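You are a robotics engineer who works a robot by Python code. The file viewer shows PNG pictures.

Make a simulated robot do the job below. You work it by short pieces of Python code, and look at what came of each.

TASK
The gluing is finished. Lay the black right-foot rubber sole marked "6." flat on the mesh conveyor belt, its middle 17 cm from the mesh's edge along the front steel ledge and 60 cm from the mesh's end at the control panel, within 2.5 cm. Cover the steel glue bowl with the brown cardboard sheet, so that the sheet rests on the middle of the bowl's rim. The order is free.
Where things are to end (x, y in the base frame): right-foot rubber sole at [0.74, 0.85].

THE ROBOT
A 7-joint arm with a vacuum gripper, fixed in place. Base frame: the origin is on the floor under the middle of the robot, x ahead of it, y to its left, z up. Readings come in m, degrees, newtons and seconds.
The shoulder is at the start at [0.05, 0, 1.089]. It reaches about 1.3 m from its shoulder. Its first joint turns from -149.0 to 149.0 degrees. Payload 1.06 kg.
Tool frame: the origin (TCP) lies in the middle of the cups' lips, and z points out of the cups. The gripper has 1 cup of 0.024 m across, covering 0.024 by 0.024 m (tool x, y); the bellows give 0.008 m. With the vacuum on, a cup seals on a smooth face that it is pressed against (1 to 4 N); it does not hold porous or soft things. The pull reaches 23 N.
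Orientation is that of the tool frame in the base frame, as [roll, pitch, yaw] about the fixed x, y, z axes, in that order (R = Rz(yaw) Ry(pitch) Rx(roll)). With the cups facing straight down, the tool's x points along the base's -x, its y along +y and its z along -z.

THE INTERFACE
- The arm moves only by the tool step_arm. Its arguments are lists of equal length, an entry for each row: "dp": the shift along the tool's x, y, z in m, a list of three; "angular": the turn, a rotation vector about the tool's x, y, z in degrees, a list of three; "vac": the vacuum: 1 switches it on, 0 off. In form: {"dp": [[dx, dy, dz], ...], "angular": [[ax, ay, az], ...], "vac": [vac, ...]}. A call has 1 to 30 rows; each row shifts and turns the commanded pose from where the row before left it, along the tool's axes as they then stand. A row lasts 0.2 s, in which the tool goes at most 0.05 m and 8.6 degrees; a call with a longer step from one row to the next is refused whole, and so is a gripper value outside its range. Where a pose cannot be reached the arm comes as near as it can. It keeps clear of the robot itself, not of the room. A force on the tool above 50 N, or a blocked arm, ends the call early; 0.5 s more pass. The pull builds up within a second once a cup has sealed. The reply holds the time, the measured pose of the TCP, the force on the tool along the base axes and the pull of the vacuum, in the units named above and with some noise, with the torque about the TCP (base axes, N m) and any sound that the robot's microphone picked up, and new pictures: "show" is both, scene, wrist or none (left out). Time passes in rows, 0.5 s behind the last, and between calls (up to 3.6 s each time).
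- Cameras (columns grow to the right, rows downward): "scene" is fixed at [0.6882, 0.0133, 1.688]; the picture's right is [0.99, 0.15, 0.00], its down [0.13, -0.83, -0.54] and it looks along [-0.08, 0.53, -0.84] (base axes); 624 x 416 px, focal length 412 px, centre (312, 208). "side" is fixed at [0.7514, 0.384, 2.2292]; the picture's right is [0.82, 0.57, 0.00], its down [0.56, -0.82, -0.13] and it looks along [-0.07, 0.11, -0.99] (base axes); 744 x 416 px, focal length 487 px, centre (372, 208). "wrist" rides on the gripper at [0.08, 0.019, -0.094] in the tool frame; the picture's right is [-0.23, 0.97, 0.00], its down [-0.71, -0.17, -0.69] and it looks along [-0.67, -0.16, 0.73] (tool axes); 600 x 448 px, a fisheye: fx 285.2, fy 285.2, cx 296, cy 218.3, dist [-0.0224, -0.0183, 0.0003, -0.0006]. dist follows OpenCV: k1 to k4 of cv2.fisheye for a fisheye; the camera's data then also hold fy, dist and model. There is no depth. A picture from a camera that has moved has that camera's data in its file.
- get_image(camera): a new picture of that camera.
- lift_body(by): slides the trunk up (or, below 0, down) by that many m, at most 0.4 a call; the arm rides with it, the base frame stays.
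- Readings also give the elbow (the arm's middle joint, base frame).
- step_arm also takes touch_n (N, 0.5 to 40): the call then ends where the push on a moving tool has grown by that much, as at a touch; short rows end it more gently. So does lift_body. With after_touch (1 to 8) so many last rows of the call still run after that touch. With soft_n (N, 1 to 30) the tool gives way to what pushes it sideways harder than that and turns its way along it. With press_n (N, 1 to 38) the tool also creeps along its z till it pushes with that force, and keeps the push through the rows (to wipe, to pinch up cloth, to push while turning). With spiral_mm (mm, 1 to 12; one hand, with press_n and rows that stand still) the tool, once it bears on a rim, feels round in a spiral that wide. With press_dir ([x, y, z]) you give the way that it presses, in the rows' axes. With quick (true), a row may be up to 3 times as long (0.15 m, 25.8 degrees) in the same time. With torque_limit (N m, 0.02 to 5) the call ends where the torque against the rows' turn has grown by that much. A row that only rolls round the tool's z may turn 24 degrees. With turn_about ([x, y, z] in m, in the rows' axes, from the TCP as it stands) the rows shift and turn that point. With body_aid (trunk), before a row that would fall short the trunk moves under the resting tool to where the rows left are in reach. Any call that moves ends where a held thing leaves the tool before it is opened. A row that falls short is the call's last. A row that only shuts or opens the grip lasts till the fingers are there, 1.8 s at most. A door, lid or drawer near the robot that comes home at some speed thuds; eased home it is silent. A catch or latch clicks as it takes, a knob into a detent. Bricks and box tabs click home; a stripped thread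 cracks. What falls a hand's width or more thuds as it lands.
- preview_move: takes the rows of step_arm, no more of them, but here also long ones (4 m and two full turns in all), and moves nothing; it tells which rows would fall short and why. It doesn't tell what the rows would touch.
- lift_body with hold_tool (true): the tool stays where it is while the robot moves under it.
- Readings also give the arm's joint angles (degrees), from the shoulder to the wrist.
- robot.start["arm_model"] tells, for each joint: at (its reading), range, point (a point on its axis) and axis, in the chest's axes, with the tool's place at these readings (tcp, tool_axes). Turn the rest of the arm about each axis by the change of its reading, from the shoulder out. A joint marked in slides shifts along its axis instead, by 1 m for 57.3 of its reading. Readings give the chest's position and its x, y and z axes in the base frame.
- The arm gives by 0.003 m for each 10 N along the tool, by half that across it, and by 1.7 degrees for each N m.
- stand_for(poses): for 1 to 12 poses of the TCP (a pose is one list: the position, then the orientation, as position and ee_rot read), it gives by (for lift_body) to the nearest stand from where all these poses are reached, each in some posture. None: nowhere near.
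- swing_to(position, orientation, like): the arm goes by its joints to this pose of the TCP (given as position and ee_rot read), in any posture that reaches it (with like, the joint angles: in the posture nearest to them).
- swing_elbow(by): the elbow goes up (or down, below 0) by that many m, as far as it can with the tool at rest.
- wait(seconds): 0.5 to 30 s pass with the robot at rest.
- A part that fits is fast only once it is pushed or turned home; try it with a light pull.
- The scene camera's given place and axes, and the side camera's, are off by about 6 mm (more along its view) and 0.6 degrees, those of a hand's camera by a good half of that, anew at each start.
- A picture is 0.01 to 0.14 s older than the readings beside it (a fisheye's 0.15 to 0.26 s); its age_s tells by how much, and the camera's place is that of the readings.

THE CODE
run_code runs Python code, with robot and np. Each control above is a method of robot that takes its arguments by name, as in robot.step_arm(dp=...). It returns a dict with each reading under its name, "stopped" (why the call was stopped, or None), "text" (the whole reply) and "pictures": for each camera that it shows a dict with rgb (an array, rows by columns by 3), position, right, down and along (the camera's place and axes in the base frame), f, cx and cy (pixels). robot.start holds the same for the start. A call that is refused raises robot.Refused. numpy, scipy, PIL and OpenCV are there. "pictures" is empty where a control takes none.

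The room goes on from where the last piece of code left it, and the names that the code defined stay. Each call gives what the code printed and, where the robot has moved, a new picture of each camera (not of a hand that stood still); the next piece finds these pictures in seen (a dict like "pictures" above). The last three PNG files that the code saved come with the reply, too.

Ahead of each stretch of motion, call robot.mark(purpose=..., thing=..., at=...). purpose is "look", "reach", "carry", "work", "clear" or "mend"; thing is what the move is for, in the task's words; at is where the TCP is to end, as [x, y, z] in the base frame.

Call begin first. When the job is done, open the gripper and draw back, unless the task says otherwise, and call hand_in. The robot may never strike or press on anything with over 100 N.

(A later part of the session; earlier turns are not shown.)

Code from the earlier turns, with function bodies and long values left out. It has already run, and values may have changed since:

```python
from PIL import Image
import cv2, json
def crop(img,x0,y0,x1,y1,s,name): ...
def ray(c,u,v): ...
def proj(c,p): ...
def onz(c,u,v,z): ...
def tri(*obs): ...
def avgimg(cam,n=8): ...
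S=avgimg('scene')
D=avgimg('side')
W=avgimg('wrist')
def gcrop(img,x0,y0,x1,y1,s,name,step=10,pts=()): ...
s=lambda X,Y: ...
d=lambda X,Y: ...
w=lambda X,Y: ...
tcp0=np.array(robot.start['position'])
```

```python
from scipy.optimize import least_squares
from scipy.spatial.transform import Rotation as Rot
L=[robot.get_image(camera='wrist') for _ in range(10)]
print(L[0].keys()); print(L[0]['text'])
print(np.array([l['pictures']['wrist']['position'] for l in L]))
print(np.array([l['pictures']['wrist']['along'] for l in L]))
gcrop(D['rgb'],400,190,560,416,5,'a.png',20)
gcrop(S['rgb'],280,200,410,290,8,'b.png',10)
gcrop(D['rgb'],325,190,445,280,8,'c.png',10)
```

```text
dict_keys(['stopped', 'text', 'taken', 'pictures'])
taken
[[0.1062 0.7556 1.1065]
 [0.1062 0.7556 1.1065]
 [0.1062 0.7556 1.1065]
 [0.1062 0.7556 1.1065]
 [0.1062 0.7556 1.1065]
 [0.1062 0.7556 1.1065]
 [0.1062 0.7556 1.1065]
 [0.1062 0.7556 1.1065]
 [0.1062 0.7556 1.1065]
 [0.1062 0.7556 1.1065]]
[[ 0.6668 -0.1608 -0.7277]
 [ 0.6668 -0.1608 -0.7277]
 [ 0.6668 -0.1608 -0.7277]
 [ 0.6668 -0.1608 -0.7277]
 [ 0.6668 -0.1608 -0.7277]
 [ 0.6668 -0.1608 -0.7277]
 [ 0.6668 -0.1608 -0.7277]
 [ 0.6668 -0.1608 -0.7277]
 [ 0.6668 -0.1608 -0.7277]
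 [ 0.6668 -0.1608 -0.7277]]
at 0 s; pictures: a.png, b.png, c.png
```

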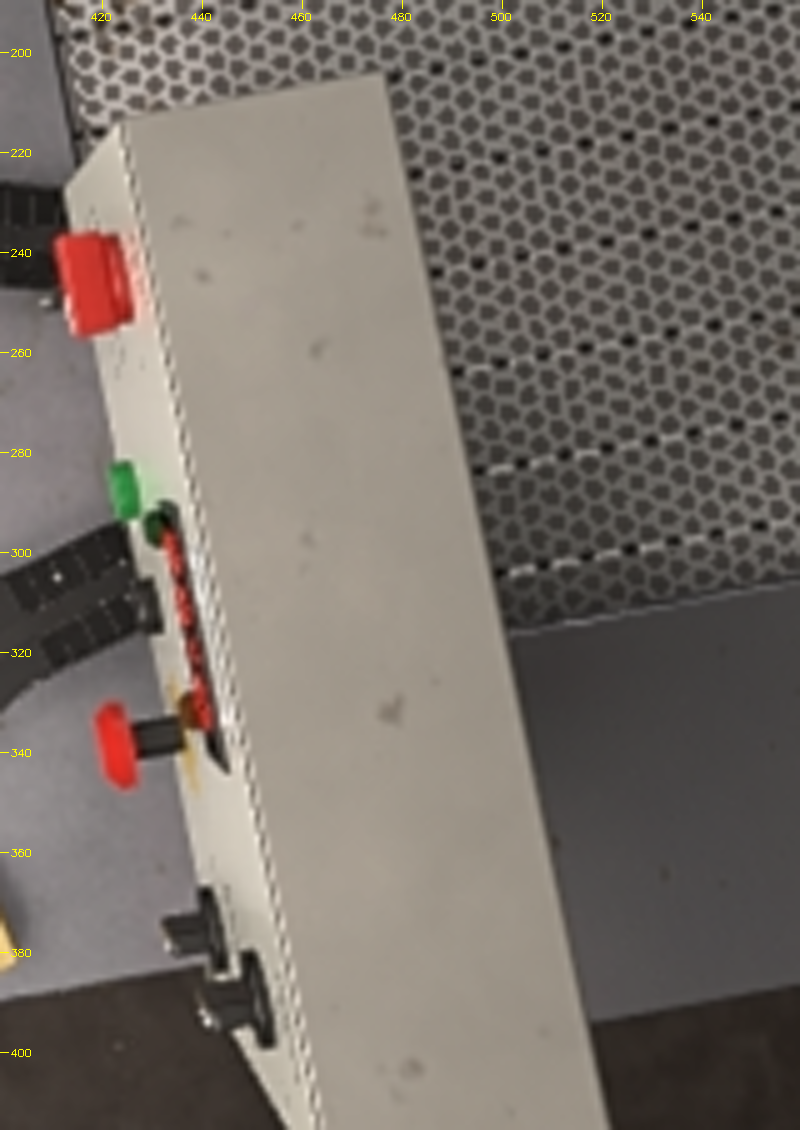

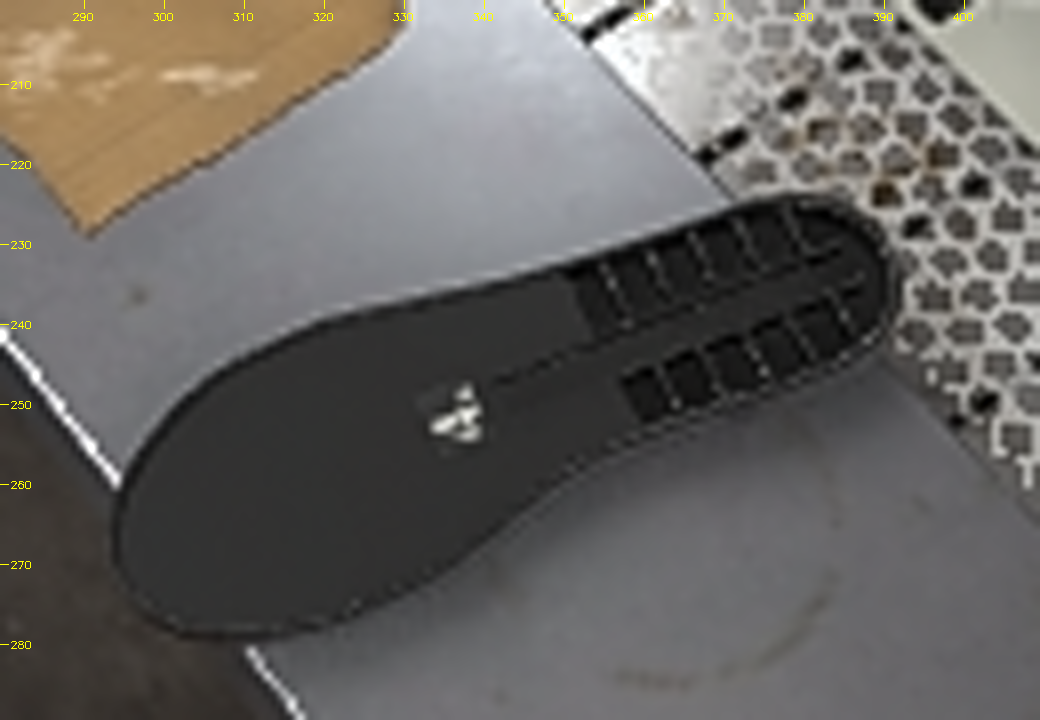

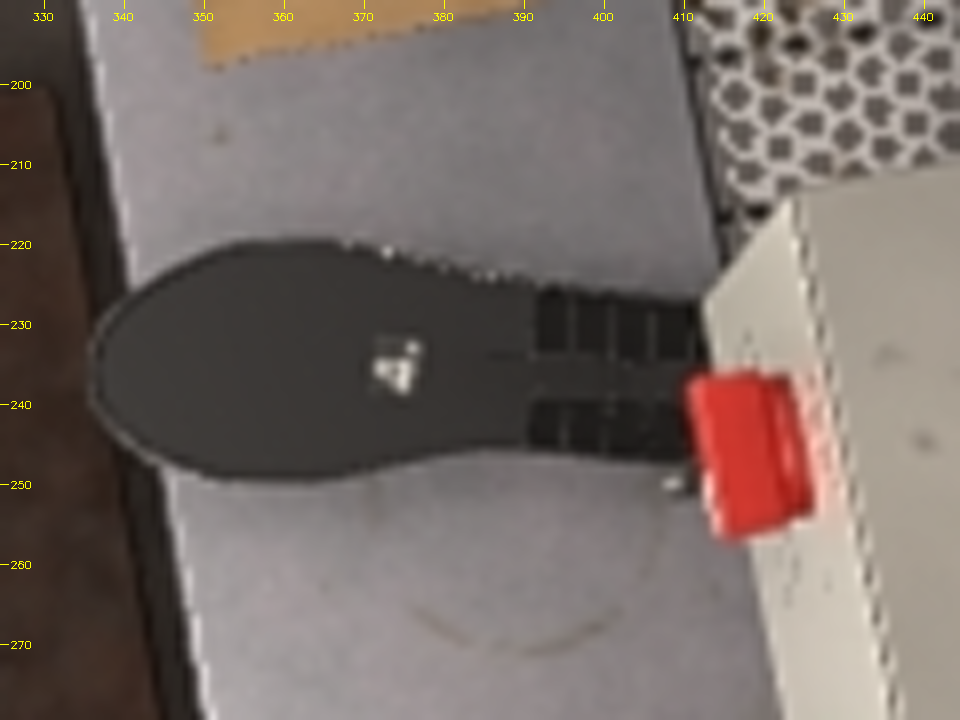

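```python
CAM={'S':S,'D':D,'W0':W}
def cp(cam,x0,y0,s): return lambda X,Y,sg=0.5:(cam,x0+X/s,y0+Y/s,sg)
s1=cp('S',195,90,7);d1=cp('D',300,45,7);w1=cp('W0',200,120,4)
s2=cp('S',340,260,7);d2=cp('D',330,260,7);s3=cp('S',370,40,3)
s4=cp('S',110,30,8);d4=cp('D',235,0,8);w4=cp('W0',330,0,4)
s5=cp('S',80,170,4);d5=cp('D',160,50,3);w5=cp('W0',40,0,4)
d6=cp('D',400,190,5);s7=cp('S',280,200,8);d7=cp('D',325,190,8)
OBS={
'c1':[s1(670,977),d1(355,1077),w1(158,667,1)],
'c2':[s1(714,501),d1(603,634),w1(574,589,1)],
'c3':[s1(423,665),d1(289,693)],
'cdot':[s1(572,694,.3),d1(395,776,.3)],
'cdot2':[s1(711,549,.3),d1(577,682,.3)],
'spot':[s7(138,295,.3),d7(221,136,.3),w1(145,685,.7)],
'spot2':[s2(1025,733,.4),d2(714,725,.4)],
'dot6':[s2(491,527,.3),d2(431,430,.3)],
'six':[s2(507,559,.4),d2(429,455,.4)],
'dot4':[s7(466,393,.3),d7(413,347,.3)],
'sp1':[s2(744,861),d2(452,715)],
'sp2':[s2(927,1000),d2(516,855)],
'sp3':[s2(668,985),d2(359,765)],
'pan_tl':[s3(120,130),d6(122,124)],
'pan_tb':[s3(265,50),d6(383,72)],
'pan_bl':[s3(38,453,1),d6(63,190,1)],
'pan_s1':[s3(600,374),d6(391,711)],
'pan_s2':[s3(351,192),d6(318,349)],
'pan_s3':[s3(242,183),d6(203,276)],
'estop':[s2(992,150,1),d2(653,553,1)],
'green':[s3(215,555,1),d2(664,196,1)],
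'st1':[s5(254,334,.3),d5(257,245,.3),w5(615,73,.4)],
'st2':[s5(408,211,.3),d5(376,197,.3),w5(886,128,.4)],
'st3':[s5(333,270,.3),d5(317,221,.3),w5(748,96,.4)],
'st4':[s5(144,223,.3),d5(213,131,.3)],
'st5':[s5(296,110,.3),d5(332,85,.3)],
'st6':[s5(379,184,.3),d5(365,169,.3),w5(909,65,.4)],
'led1':[s5(402,855),d5(256,567),w5(417,407)],
'led2':[d5(81,807),w5(153,553)],
'bd1':[s5(550,683),d5(387,477),w5(699,286,1)],
'bd2':[s5(718,568),d5(515,451),w5(874,368,1)],
'bd3':[d5(485,1082),w5(470,868,1)],
'fl1':[s5(692,411),w5(1037,250)],
'fl2':[s5(734,487),w5(973,327)],
'fl3':[s5(825,617),w5(886,463)],
'fl4':[d5(299,708),w5(446,463)],
'fl5':[d5(218,1007),w5(269,671)],
'stk1':[d4(857,322),w4(459,434,.8),s4(848,617,1)],
'stk2':[d4(1102,290),w4(598,597,.8),s4(1066,524,1)],
'stk3':[d4(1139,417),w4(512,696,.8)],
'stk4':[d4(882,432),w4(377,532,.8)],
'rust':[d1(897,180,1),w4(530,937,1),s1(770,95,1)],
}
KNOWN=[(np.array([0.1851,0.7367,1.0126]),[s4(309,450,.6),d4(313,326,.8),('W0',293.75,218,1.5)])]
PLANES={'ledge':(['spot','spot2'],0.001),'card':(['c1','c2','c3','cdot','cdot2'],0.001),'stool':(['st1','st2','st3','st4','st5','st6'],.001),'pan':(['pan_tl','pan_tb','pan_s1','pan_s2','pan_s3'],.001),'led':(['led1','led2'],.001)}
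ZK={k:(0,0.002) for k in ['fl1','fl2','fl3','fl4','fl5']}
def corr(c,x,e=None):
    B=np.array([c['right'],c['down'],c['along']]).T
    U,_,Vt=np.linalg.svd(B);B=U@Vt
    if e is not None: x=x+e
    Bn=B@Rot.from_rotvec(x[3:6]).as_matrix()
    n=dict(c); n['position']=np.array(c['position'])+B@x[:3]; n['right'],n['down'],n['along']=Bn.T
    return n
def BA(verbose=True):
    names=list(OBS); wn=[k for k in CAM if k[0]=='W']
    X0=np.array([tri(*[(CAM[o[0]],o[1],o[2]) for o in OBS[n]])[0] for n in names])
    nc=18+6*len(wn)
    sig=np.r_[[.005,.005,.009],[np.radians(.5)]*3,[.005,.005,.009],[np.radians(.5)]*3,[.003,.003,.005],[np.radians(.3)]*3,np.tile([.0007]*3+[np.radians(.08)]*3,len(wn))]
    def cams(x):
        C={'S':corr(CAM['S'],x[:6]),'D':corr(CAM['D'],x[6:12])}
        for i,k in enumerate(wn): C[k]=corr(CAM[k],x[12:18],x[18+6*i:24+6*i])
        return C
    def res(x,det=False):
        C=cams(x);P=dict(zip(names,x[nc:].reshape(-1,3)));r=list(x[:nc]/sig)
        for n in names:
            for o in OBS[n]:
                e=(proj(C[o[0]],P[n])-o[1:3]);r+=list(e/o[3])
                if det and np.linalg.norm(e/o[3])>2.5: print('big',n,o[0],e.round(1))
        for p,os in KNOWN:
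            for o in os:
                e=(proj(C[o[0]],p)-o[1:3]);r+=list(e/o[3])
                if det: print('known',o[0],e.round(1))
        for ns,sg in PLANES.values():
            z=np.array([P[n][2] for n in ns]);r+=list((z-z.mean())/sg)
        for n,(z,sg) in ZK.items(): r.append((P[n][2]-z)/sg)
        return np.array(r)
    f=least_squares(res,np.r_[np.zeros(nc),X0.ravel()],loss='soft_l1',f_scale=2,x_scale=0.01)
    res(f.x,True); cov=np.linalg.inv(f.jac.T@f.jac); sd=np.sqrt(np.diag(cov))
    P=dict(zip(names,f.x[nc:].reshape(-1,3)))
    print('cost',f.cost,'cam',(f.x[:18]/sig[:18]).round(1))
    if verbose:
        for n,q in zip(names,sd[nc:].reshape(-1,3)): print(n,P[n].round(4),q.round(4))
    return cams(f.x),P,f.x[:18]
C,PT,XC=BA()
```

```text
known S [0.1 0.1]
known D [ 0.4 -0.8]
known W0 [-0.2 -0.4]
cost 12.19225289718819 cam [ 0.3 -0.5 -0.1  1.   0.5  0.   0.3 -0.2  0.3  0.4 -1.   0.3  0.3 -1.6
 -0.9  0.1  0.4  0.7]
c1 [0.5628 0.5243 0.782 ] [0.0024 0.0023 0.0019]
c2 [0.5414 0.7455 0.7824] [0.0022 0.002  0.0018]
c3 [0.4432 0.6471 0.7823] [0.0021 0.002  0.002 ]
cdot [0.5028 0.6425 0.7823] [0.002  0.0019 0.0019]
cdot2 [0.544  0.7214 0.7821] [0.0021 0.002  0.0019]
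spot [0.582  0.5078 0.7785] [0.0023 0.0022 0.002 ]
spot2 [1.0297 0.2636 0.7784] [0.0039 0.0038 0.0024]
dot6 [0.8658 0.297  0.7935] [0.0033 0.0033 0.004 ]
six [0.8709 0.2882 0.7927] [0.0034 0.0034 0.0048]
dot4 [0.6877 0.482  0.792 ] [0.0026 0.0027 0.0034]
sp1 [0.9368 0.2087 0.8036] [0.0039 0.0037 0.006 ]
sp2 [0.9871 0.179  0.8045] [0.0041 0.0039 0.0059]
sp3 [0.9153 0.1721 0.8046] [0.0038 0.0037 0.006 ]
pan_tl [0.7653 0.534  1.2662] [0.0024 0.0025 0.0028]
pan_tb [0.8404 0.6098 1.2664] [0.0027 0.0028 0.0028]
pan_bl [0.7646 0.5326 0.9832] [0.003  0.004  0.0063]
pan_s1 [0.9765 0.4042 1.2669] [0.0032 0.0032 0.0029]
pan_s2 [0.8777 0.5042 1.2669] [0.0028 0.0029 0.0028]
pan_s3 [0.8251 0.5025 1.2669] [0.0026 0.0027 0.0028]
estop [0.9295 0.3218 1.0541] [0.0037 0.0038 0.0059]
green [0.8668 0.4222 1.0531] [0.0033 0.0037 0.0057]
st1 [0.0521 0.5413 0.4615] [0.0023 0.002  0.002 ]
st2 [0.1393 0.6749 0.4615] [0.0021 0.0018 0.002 ]
st3 [0.0959 0.6085 0.4617] [0.0022 0.0019 0.002 ]
st4 [-0.0814  0.629   0.4615] [0.0026 0.0021 0.0022]
st5 [0.0065 0.7623 0.4614] [0.0023 0.002  0.0021]
st6 [0.1062 0.6968 0.4618] [0.0021 0.0018 0.002 ]
led1 [0.2341 0.1981 0.2485] [0.0037 0.0032 0.0031]
led2 [ 0.233  -0.1918  0.2485] [0.0049 0.0047 0.0032]
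bd1 [0.2606 0.4006 0.0328] [0.0041 0.0035 0.007 ]
bd2 [0.3984 0.5411 0.0301] [0.0039 0.0036 0.0069]
bd3 [ 0.8909 -0.2336  0.0283] [0.0062 0.0065 0.0102]
fl1 [3.263e-01 7.203e-01 1.000e-04] [0.0037 0.0034 0.0019]
fl2 [ 3.906e-01  6.407e-01 -1.000e-04] [0.0039 0.0035 0.0019]
fl3 [ 5.130e-01  5.158e-01 -1.000e-04] [0.0041 0.0038 0.0019]
fl4 [ 3.498e-01  3.890e-02 -1.000e-04] [0.0049 0.0044 0.0019]
fl5 [ 5.084e-01 -3.793e-01  2.000e-04] [0.0061 0.0058 0.0019]
stk1 [0.2533 0.9227 0.7801] [0.0017 0.0019 0.0026]
stk2 [0.3254 0.9881 0.7807] [0.0019 0.0021 0.0025]
stk3 [0.3669 0.953  0.78  ] [0.0021 0.002  0.0026]
stk4 [0.2872 0.8913 0.7796] [0.0018 0.0018 0.0027]
rust [0.5278 0.9949 0.7704] [0.0031 0.0029 0.0032]
at 0 s; pictures: none, as the robot has not moved
```

```python
def projN(c,P):
    q=P-c['position']; x,y,z=q@c['right'],q@c['down'],q@c['along']
    if c.get('model')=='fisheye':
        r=np.hypot(x,y)+1e-12; th=np.arctan2(r,z); k=c['dist']
        td=th*(1+k[0]*th**2+k[1]*th**4+k[2]*th**6+k[3]*th**8)
        return np.stack([c['cx']+c['f']*td*x/r,c['cy']+c['fy']*td*y/r],-1)
    return np.stack([c['cx']+c['f']*x/z,c['cy']+c['f']*y/z],-1)
def ortho(c,x0,x1,y0,y1,z,res=0.0005,gain=1,grid=0.05,pts=()):
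    xs=np.arange(x0,x1-1e-9,res);ys=np.arange(y1,y0+1e-9,-res)
    X,Y=np.meshgrid(xs,ys);uv=projN(c,np.stack([X,Y,np.full_like(X,z)],-1))-.5
    im=cv2.remap(c['rgb'],uv[...,0].astype(np.float32),uv[...,1].astype(np.float32),cv2.INTER_CUBIC)
    im=np.clip(im*float(gain),0,255).astype(np.uint8)
    if grid:
        for x in np.arange(np.ceil(x0/grid)*grid,x1,grid):
            cv2.putText(im,'%.2f'%x,(int((x-x0)/res)-14,12),0,.4,(255,255,0),1)
            for y in np.arange(np.ceil(y0/grid)*grid,y1,grid):
                cv2.drawMarker(im,(int(round((x-x0)/res)),int(round((y1-y)/res))),(255,255,0),0,6,1)
        for y in np.arange(np.ceil(y0/grid)*grid,y1,grid): cv2.putText(im,'%.2f'%y,(0,int((y1-y)/res)+4),0,.4,(255,255,0),1)
    for p in pts: cv2.circle(im,(int(round((p[0]-x0)/res)),int(round((y1-p[1])/res))),2,(255,0,255),-1)
    return im
def save(n,*ims): Image.fromarray(np.hstack(ims)).save(n)
from scipy.ndimage import map_coordinates
def samp(c,P):
    uv=projN(c,P)-.5; g=c['rgb'].astype(float).mean(2)
    return map_coordinates(g,[uv[...,1],uv[...,0]],order=1)
# rim inner edge points
rim={'S':[s1(105,265),s1(330,102),s1(520,225),s1(300,398),s1(185,143),s1(465,133),s1(455,340),s1(160,360)],
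'D':[d1(155,275),d1(345,88),d1(535,265),d1(340,453),d1(215,137),d1(480,137),d1(477,402),d1(210,402)],
'W0':[w1(740,213),w1(926,350),w1(660,561),w1(560,256),w1(860,238),w1(840,495),w1(520,527)]}
def rr(x):
    return [np.linalg.norm(onz(C[o[0]],o[1],o[2],x[2])[:2]-x[:2])-x[3] for k in rim for o in rim[k]]
f=least_squares(rr,[.38,.83,.85,.07]);print(f.x,np.round(f.fun,4));BOWL=f.x
save('a.png',ortho(C['S'],.2,1.2,.1,1.25,.779,.001,grid=.1,pts=[(.74,.85)]))
save('b.png',ortho(C['D'],.2,1.2,.1,1.25,.779,.001,grid=.1,pts=[(.74,.85)]))
save('c.png',ortho(C['S'],.74,1.04,.12,.46,.793,gain=1.6),ortho(C['D'],.74,1.04,.12,.46,.793,gain=1.4))
```

```text
[0.37054767 0.80022007 0.84578489 0.08084963] [ 0.0018  0.0007  0.0022  0.0001  0.0008  0.0043 -0.002   0.0009 -0.0003
 -0.001  -0.0005  0.0006 -0.0003  0.0003  0.0007  0.0009 -0.0029 -0.0008
 -0.0015  0.0006 -0.0006 -0.0031 -0.001 ]
at 0 s; pictures: a.png, b.png, c.png
```

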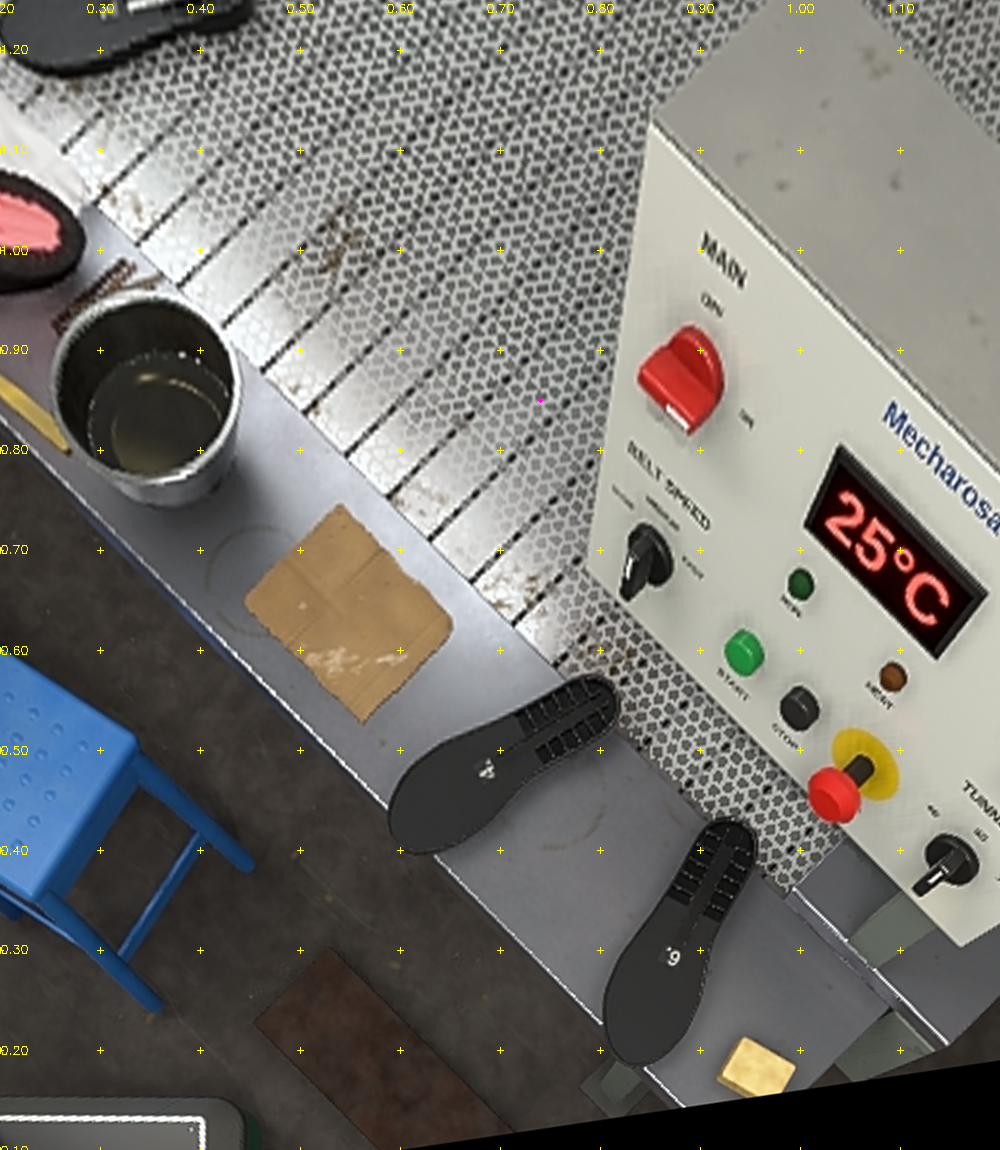

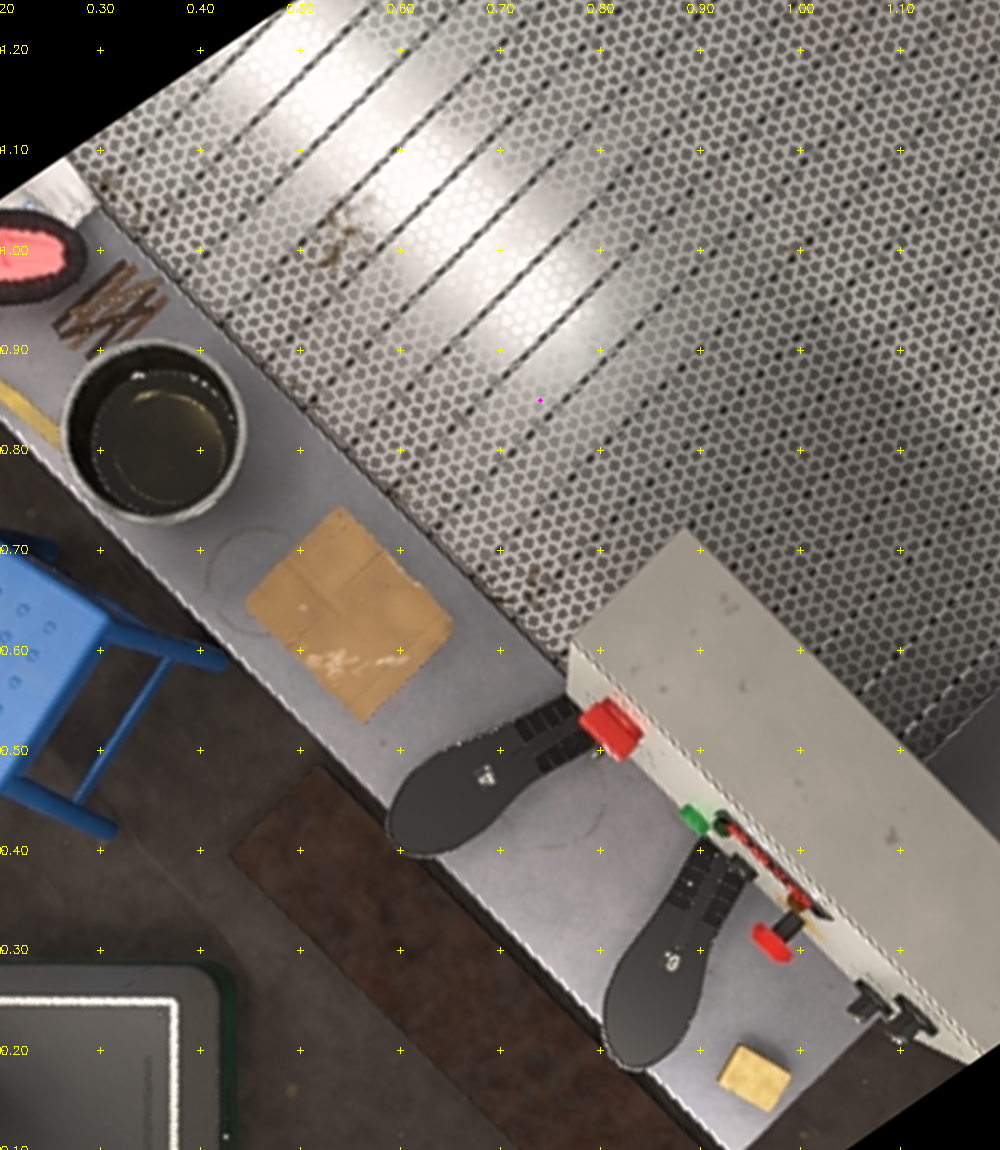

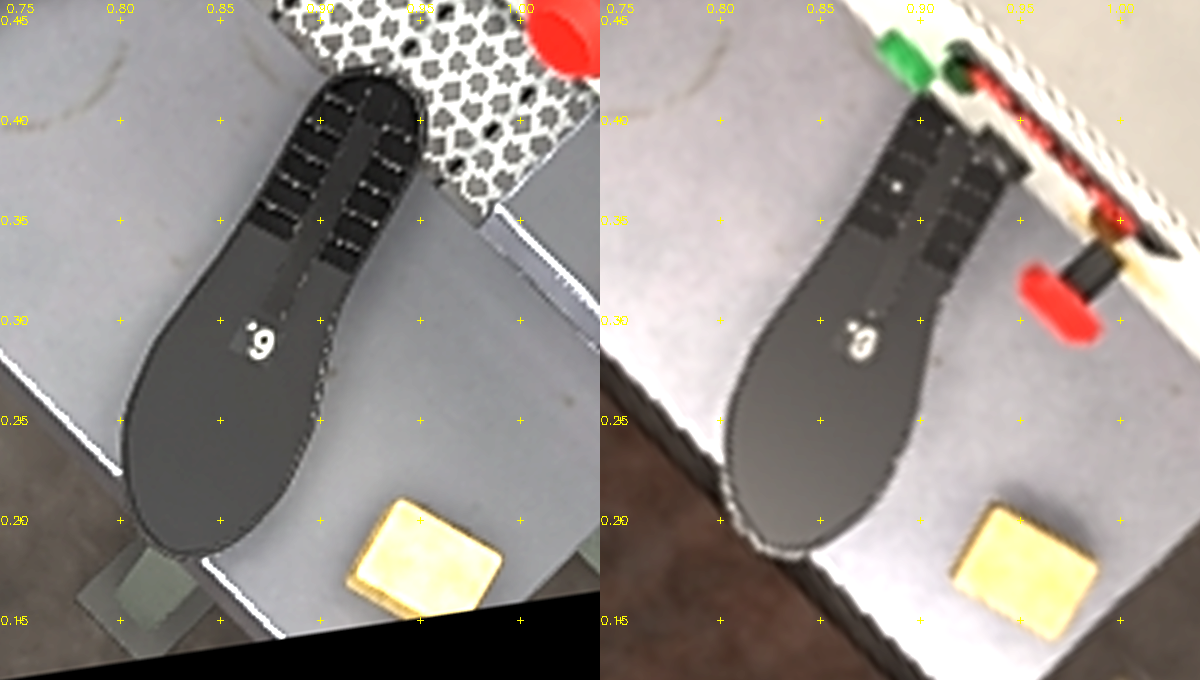

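```python
save('a.png',ortho(C['D'],.05,.35,.58,.88,1.206,gain=2,pts=[(.185,.7365)]))
gcrop(np.clip(S['rgb']*1.6,0,255).astype(np.uint8),30,0,180,110,7,'b.png',10,[proj(C['S'],[.185,.7365,z])-.5 for z in (1.0126,1.141,1.206)]+[proj(C['S'],[.185+.05*np.cos(a),.7365+.05*np.sin(a),1.206])-.5 for a in np.arange(0,6.28,.3)])
def card_outline(c,z,box):
    im=ortho(c,*box,z,grid=0).astype(float)
    m=((im[...,0]-im[...,2])>0.2*im[...,0]+5).astype(np.uint8)
    m=cv2.morphologyEx(m,cv2.MORPH_OPEN,np.ones((5,5)))
    ct=max(cv2.findContours(m,cv2.RETR_EXTERNAL,cv2.CHAIN_APPROX_NONE)[0],key=cv2.contourArea)
    M=cv2.moments(ct);r=cv2.minAreaRect(ct)
    g=lambda x,y:np.round([box[0]+x*.0005,box[3]-y*.0005],4)
    return g(M['m10']/M['m00'],M['m01']/M['m00']),g(*r[0]),np.round(np.array(r[1])*.0005,4),round(r[2],1)
for k in 'SD': print(card_outline(C[k],.782,(.42,.68,.5,.77)))
save('c.png',ortho(C['S'],.42,.68,.5,.77,.782),ortho(C['D'],.42,.68,.5,.77,.782))
nu=lambda p:np.round([(p[0]+p[1])*.70711,(p[1]-p[0])*.70711,p[2]],3)
print('main',nu(tri((C['S'],370+152/3,40+352/3),(C['D'],400+76/5,190+335/5))[0]))
print('speed',nu(tri((C['S'],370+80/3,40+470/3),(C['D'],400+44/5,190+301/5))[0]))
print('tunnel',nu(tri((C['S'],370+474/3,40+852/3),(C['D'],400+168/5,190+945/5))[0]))
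print('estop',nu(PT['estop']),'panel',nu(PT['pan_tl']),nu(PT['pan_tb']))
print(robot.stand_for(poses=[[.865,.278,.79,180,0,180],[.726,.824,.78,180,0,180],[.55,.635,.78,180,0,180],[.37,.8,.85,180,0,180]]))
```

```text
(array([0.5497, 0.6344]), array([0.55  , 0.6344]), array([0.1754, 0.1418]), 45.2)
(array([0.5509, 0.6357]), array([0.5508, 0.6358]), array([0.1768, 0.1435]), 45.0)
main [ 0.892 -0.24   1.183]
speed [ 0.891 -0.219  1.049]
tunnel [ 0.89  -0.522  1.051]
estop [ 0.885 -0.43   1.054] panel [ 0.919 -0.164  1.266] [ 1.025 -0.163  1.266]
{'stopped': None, 'text': 'by: None', 'by': None, 'pictures': {}}
at 0 s; pictures: scene, wrist, side, a.png, b.png, c.png
```

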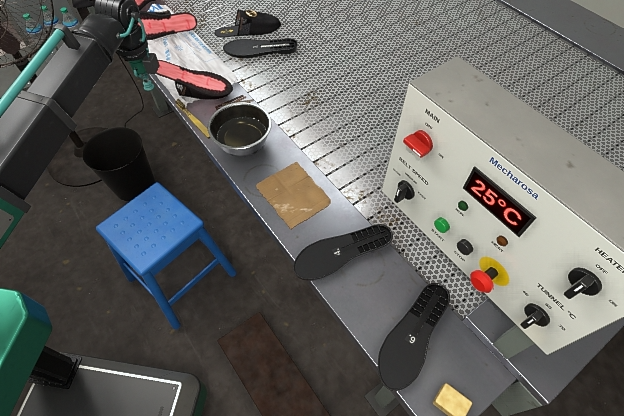

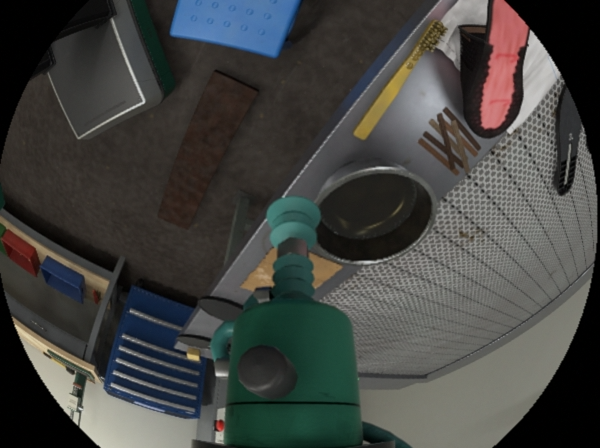

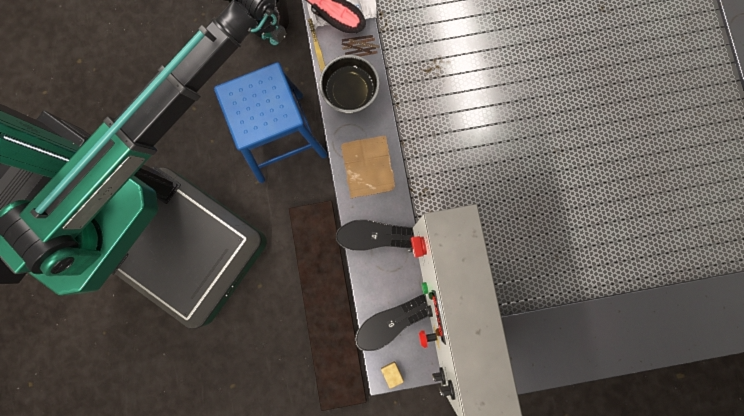

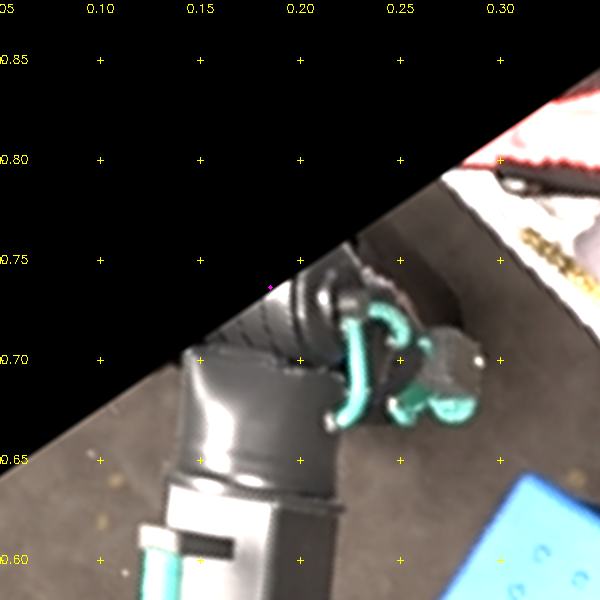

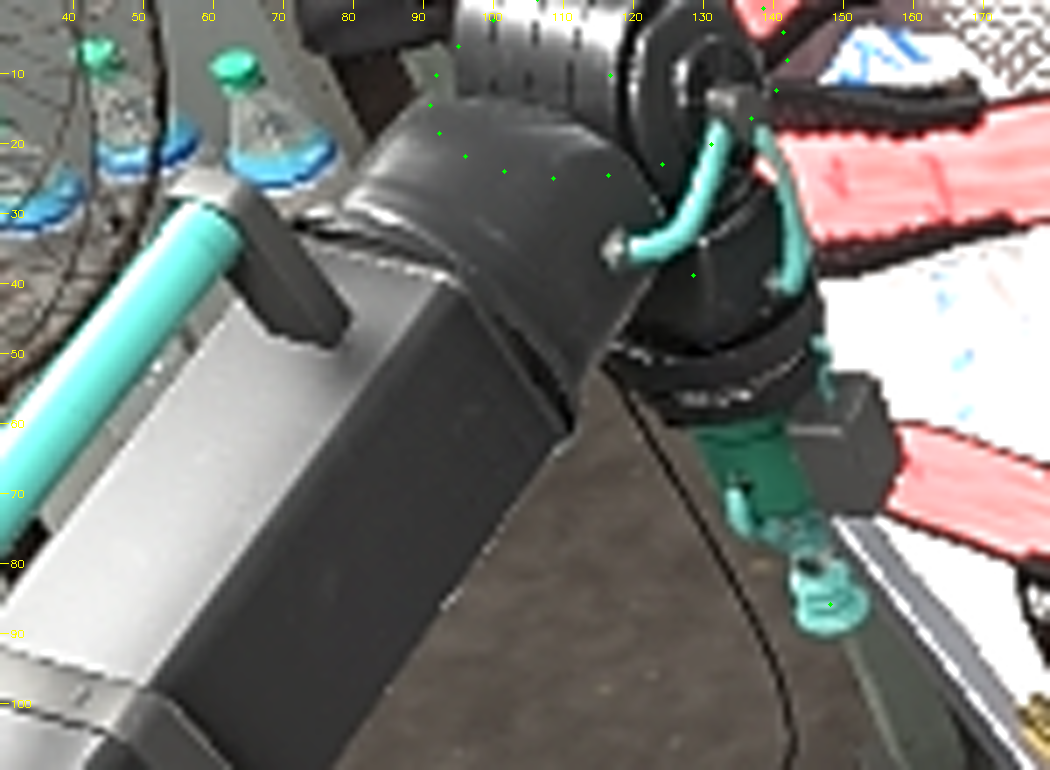

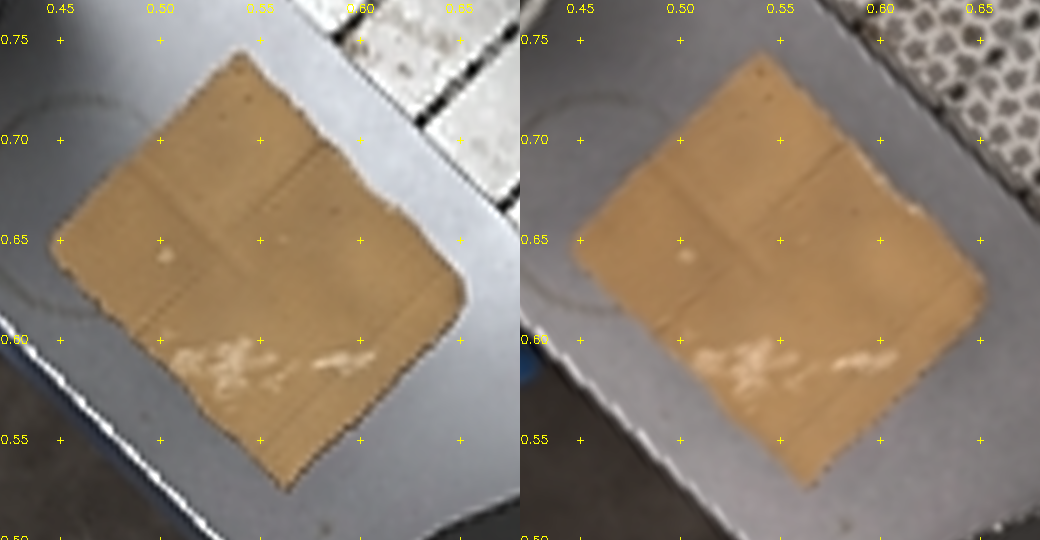

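```python
for p in [[.865,.278,.79,180,0,180],[.726,.824,.78,180,0,180],[.72,.82,.79,180,0,180],[.71,.81,.79,180,0,180],[.70,.80,.79,180,0,180],[.55,.635,.78,180,0,180],[.37,.8,.85,180,0,180]]:
    print(p,robot.stand_for(poses=[p])['text'])
R0=Rot.from_euler('xyz',[180,0,180],degrees=True)
cur=np.array([0.1851,0.7367,1.0126])
for p in [[.865,.278,.79],[.726,.824,.78],[.74,.85,.78],[.55,.635,.78],[.37,.8,.85]]:
    print(p,robot.preview_move(dp=[list(R0.inv().apply(np.array(p)-cur))],angular=[[0,0,0]],vac=[0])['text'])
```

```text
[0.865, 0.278, 0.79, 180, 0, 180] by: 0.0
[0.726, 0.824, 0.78, 180, 0, 180] by: None
[0.72, 0.82, 0.79, 180, 0, 180] by: None
[0.71, 0.81, 0.79, 180, 0, 180] by: None
[0.7, 0.8, 0.79, 180, 0, 180] by: 0.0
[0.55, 0.635, 0.78, 180, 0, 180] by: 0.0
[0.37, 0.8, 0.85, 180, 0, 180] by: 0.0
[0.865, 0.278, 0.79] every row is in reach
[0.726, 0.824, 0.78] every row is in reach
[0.74, 0.85, 0.78] every row is in reach
[0.55, 0.635, 0.78] every row is in reach
[0.37, 0.8, 0.85] every row is in reach
at 0 s; pictures: scene, wrist, side
```

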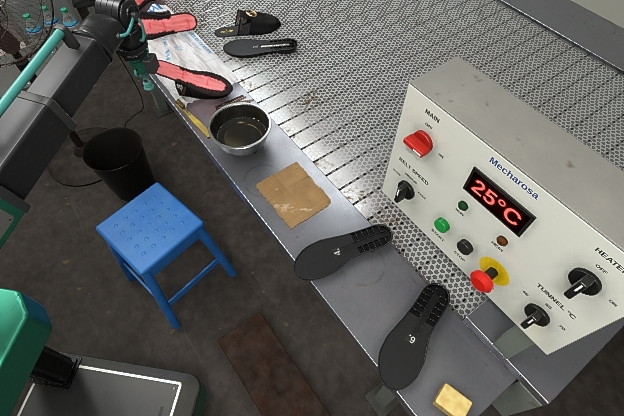

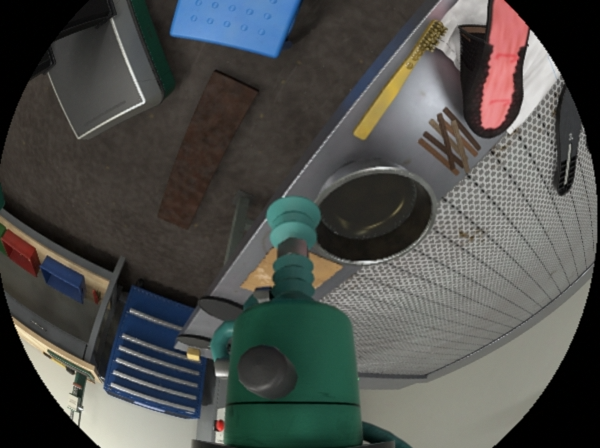

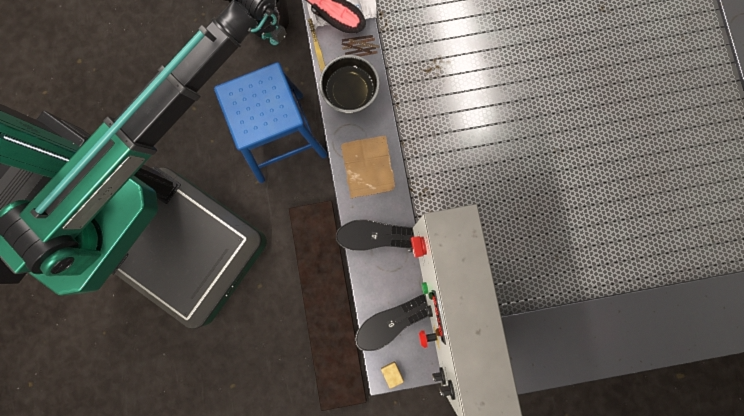

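```python
from scipy.interpolate import CubicSpline
LAST=robot.start
def show(r):
    global LAST; LAST=r
    print({k:r.get(k) for k in ['stopped','clock','position','ee_rot','ft_force','torque','pull','joint angles']})
    extra=[l for l in r['text'].split('\n') if not l.split(':')[0] in ('clock','position','ee_rot','ft_force','torque','pull','joint angles','elbow','chest position','chest axes','trunk travel left (down, up)')]
    print(extra)
def path(pts,vmax=0.045,acc=0.015,v0=0.0,v1=0.0,rounds=4):
    P=np.array(pts,float)
    if len(P)>2:
        for _ in range(rounds):
            Q=[P[0]]
            for a,b in zip(P[:-1],P[1:]): Q+= [.75*a+.25*b,.25*a+.75*b]
            P=np.array(Q+[P[-1]])
    s=np.r_[0,np.cumsum(np.linalg.norm(np.diff(P,axis=0),axis=1))];Lg=s[-1]
    ss=np.linspace(0,Lg,2001);sm=(ss[1:]+ss[:-1])/2
    v=np.minimum(vmax,np.minimum(np.sqrt(v0**2+2*acc*sm),np.sqrt(v1**2+2*acc*(Lg-sm))))
    t=np.r_[0,np.cumsum(np.diff(ss)/v)];n=int(np.ceil(t[-1]))
    si=np.interp(np.linspace(0,t[-1],n+1),t,ss)
    return np.stack([np.interp(si,s,P[:,i]) for i in range(3)],1)
def rows(Q,vac):
    dp=R0.inv().apply(np.diff(Q,axis=0));n=len(dp)
    return dict(dp=dp.round(5).tolist(),angular=[[0,0,0]]*n,vac=[vac]*n if np.isscalar(vac) else vac)
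goal=np.array([.850,.262,.84])
Q=path([cur,[.80,.285,.89],goal]);print(len(Q)-1,robot.preview_move(**rows(Q,0))['text'])
robot.mark(purpose='reach',thing='right-foot rubber sole marked "6."',at=[.866,.279,.792])
r=robot.step_arm(**rows(Q,0));show(r);cur=goal.copy()
```

```text
22 every row is in reach
{'stopped': None, 'clock': 4.8, 'position': [0.8499, 0.2613, 0.8396], 'ee_rot': [180.0, -0.1, 180.0], 'ft_force': [0.2, 1.1, 0.3], 'torque': [0.04, -0.01, -0.02], 'pull': 0.0, 'joint angles': [-18.2, 86.1, 10.8, 10.0, 0.0, -86.1, 18.1]}
["joints allow a turn about the tool's z of: [150.0, -190.0]"]
at 5 s; pictures: scene, wrist, side
```

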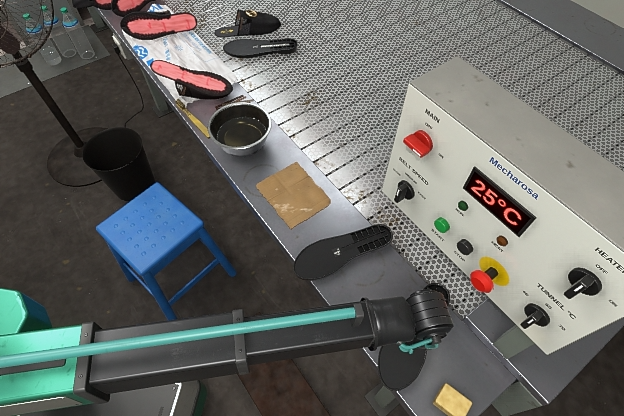

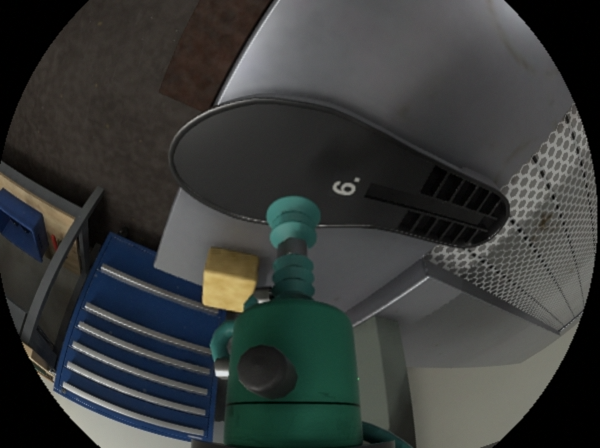

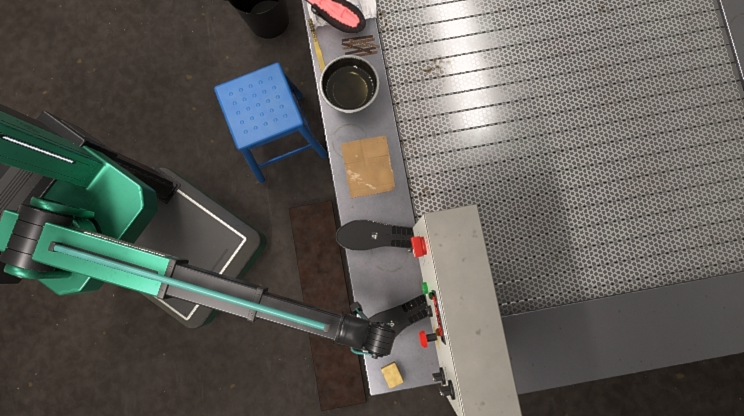

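```python
W1=avgimg('wrist');CAM['W1']=W1;D1=avgimg('side',4)
gcrop(np.clip(W1['rgb']*1.8,0,255).astype(np.uint8),150,80,530,320,3,'a.png',20)
gcrop(np.clip(W1['rgb']*1.8,0,255).astype(np.uint8),310,140,520,280,6,'b.png',20)
save('c.png',ortho(corr(D1,XC[6:12]),.72,1.04,.14,.46,1.045,gain=1.5,pts=[(.85,.262)]))
```

```text
at 5 s; pictures: a.png, b.png, c.png
```

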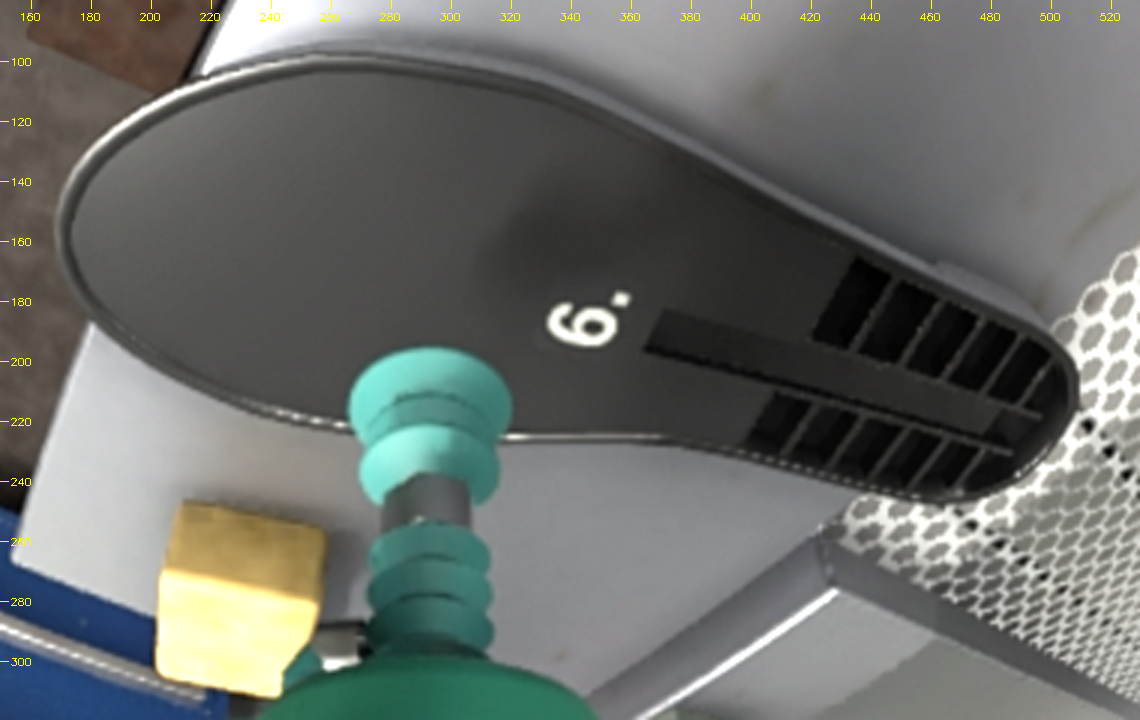

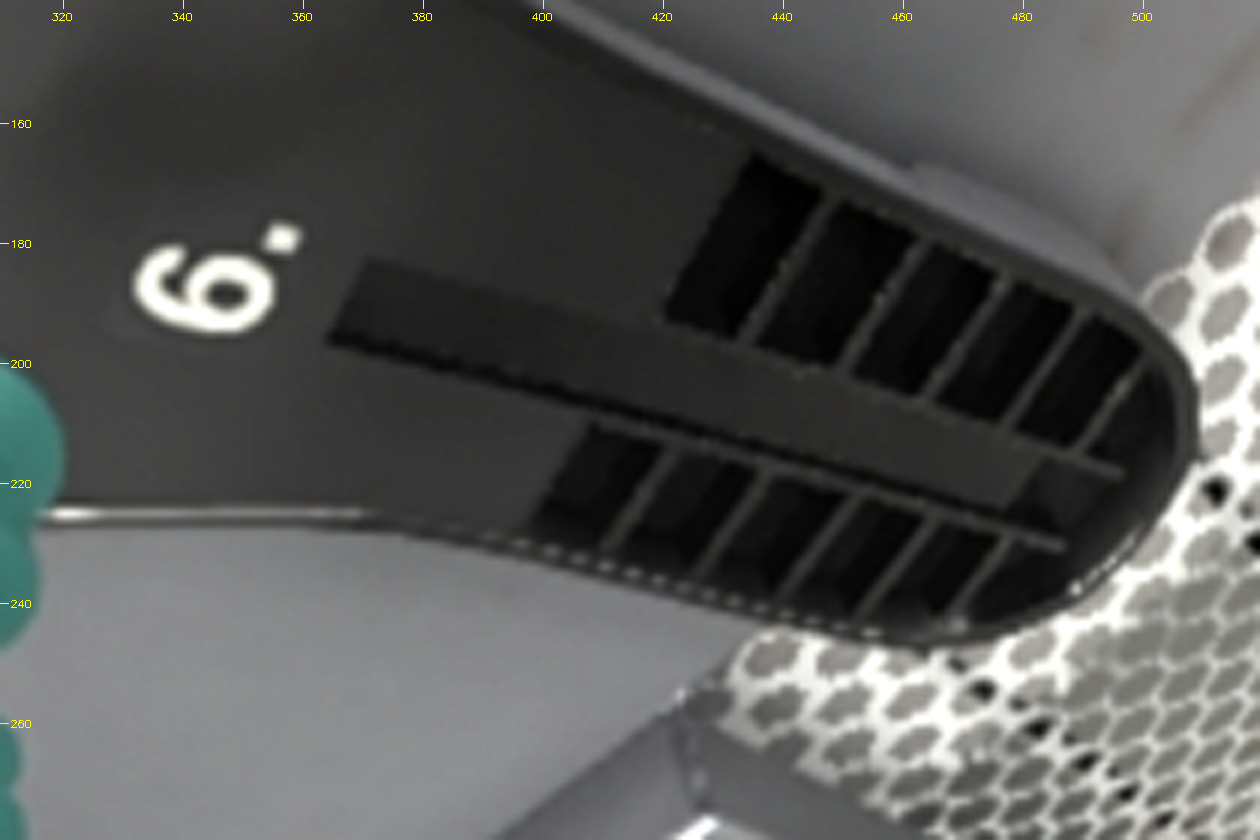

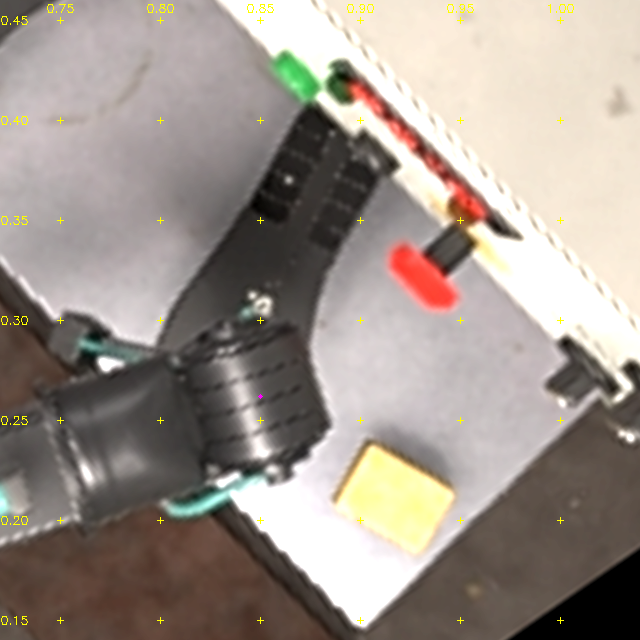

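```python
wa=cp('W1',150,80,3);wb=cp('W1',310,140,6)
OBS['dot6'].append(wb(282,239,.4));OBS['six'].append(wb(205,289,1))
OBS['sp1'].append(wa(318,603,1));OBS['sp2'].append(wa(279,696,1));OBS['sp3'].append(wa(160,572,1))
OBS['spot2'].append(wa(560,658,.7))
OBS['lcorner']=[d2(286,950),wa(12,561,1)]
OBS['cav1']=[s2(490,362,.7),d2(499,321,.7),wb(752,151,.7)]
OBS['cav2']=[s2(553,401,.7),d2(523,367,.7),wb(661,319,.7)]
OBS['cav3']=[s2(598,435,.7),d2(546,406,.7),wb(591,421,.7)]
OBS['cav4']=[s2(653,468,.7),d2(565,447,.7),wb(529,528,.7)]
OBS['plate']=[s2(884,398,.7),wa(836,592,1)]
C,PT,XC=BA(False)
for k in ['dot6','six','cav1','cav2','cav3','cav4','spot','spot2','lcorner','plate','c1','rust']: print(k,PT[k].round(4),nu(PT[k]))
z=PT['dot6'][2]
save('c.png',ortho(C['S'],.76,1.0,.16,.46,z,gain=1.6),ortho(C['W1'],.76,1.0,.16,.46,z,gain=1.8))
```

```text
known S [0.  0.2]
known D [ 0.4 -0.9]
known W0 [-0.2 -0.2]
cost 16.64332408803152 cam [ 0.9 -0.3 -0.6  1.   0.5 -0.4  0.5 -0.  -0.4  0.4 -0.8  0.   0.2 -1.8
 -1.2 -0.5  0.7  0.5]
dot6 [0.8705 0.2968 0.7944] [ 0.825 -0.406  0.794]
six [0.8757 0.2881 0.7936] [ 0.823 -0.416  0.794]
cav1 [0.8691 0.3488 0.7945] [ 0.861 -0.368  0.795]
cav2 [0.8883 0.3383 0.7966] [ 0.867 -0.389  0.797]
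cav3 [0.9037 0.3309 0.7947] [ 0.873 -0.405  0.795]
cav4 [0.9201 0.3234 0.7946] [ 0.879 -0.422  0.795]
spot [0.5851 0.5076 0.779 ] [ 0.773 -0.055  0.779]
spot2 [1.0355 0.2641 0.7786] [ 0.919 -0.545  0.779]
lcorner [0.9423 0.0903 0.776 ] [ 0.73  -0.602  0.776]
plate [0.9918 0.3558 0.7983] [ 0.953 -0.45   0.798]
c1 [0.5658 0.5241 0.7825] [ 0.771 -0.03   0.783]
rust [0.5293 0.9968 0.7708] [1.079 0.331 0.771]
at 5 s; pictures: c.png
```

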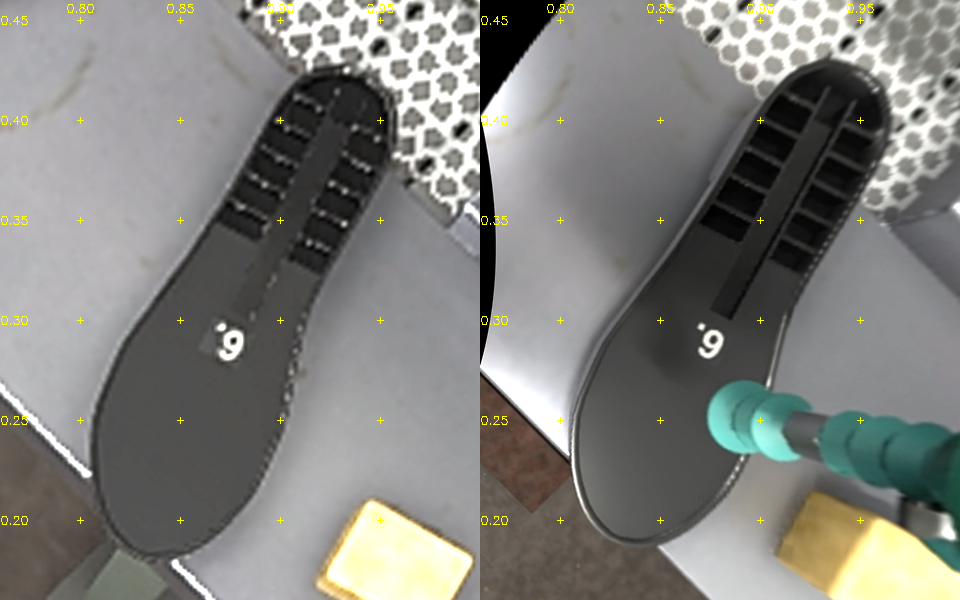

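```python
G=np.array([.871,.283,.788])
Q=path([cur,[.871,.283,.815],[.871,.283,.800]],vmax=.005,acc=.004,v1=.003)
Q=np.vstack([Q,[[.871,.283,z] for z in np.arange(.798,.785,-.002)]])
vac=[int(q[2]<.803) for q in Q[1:]]
robot.mark(purpose='reach',thing='right-foot rubber sole marked "6."',at=[.871,.283,.791])
r=robot.step_arm(**rows(Q,vac),touch_n=2.5);show(r)
```

```text
{'stopped': "stopped in row 17: the force on the tool changed by as much as was asked; the commanded pose now lies on the row's line, as far along as the tool got", 'clock': 8.7, 'position': [0.8695, 0.2819, 0.7948], 'ee_rot': [179.8, 0.2, 180.0], 'ft_force': [0.9, -0.8, 1.1], 'torque': [0.12, -0.13, 0.01], 'pull': 22.6, 'joint angles': [-18.9, 83.3, 11.6, 10.8, 0.1, -83.0, 18.9]}
["joints allow a turn about the tool's z of: [150.0, -190.0]", "stopped in row 17: the force on the tool changed by as much as was asked; the commanded pose now lies on the row's line, as far along as the tool got"]
at 9 s; pictures: scene, wrist, side
```

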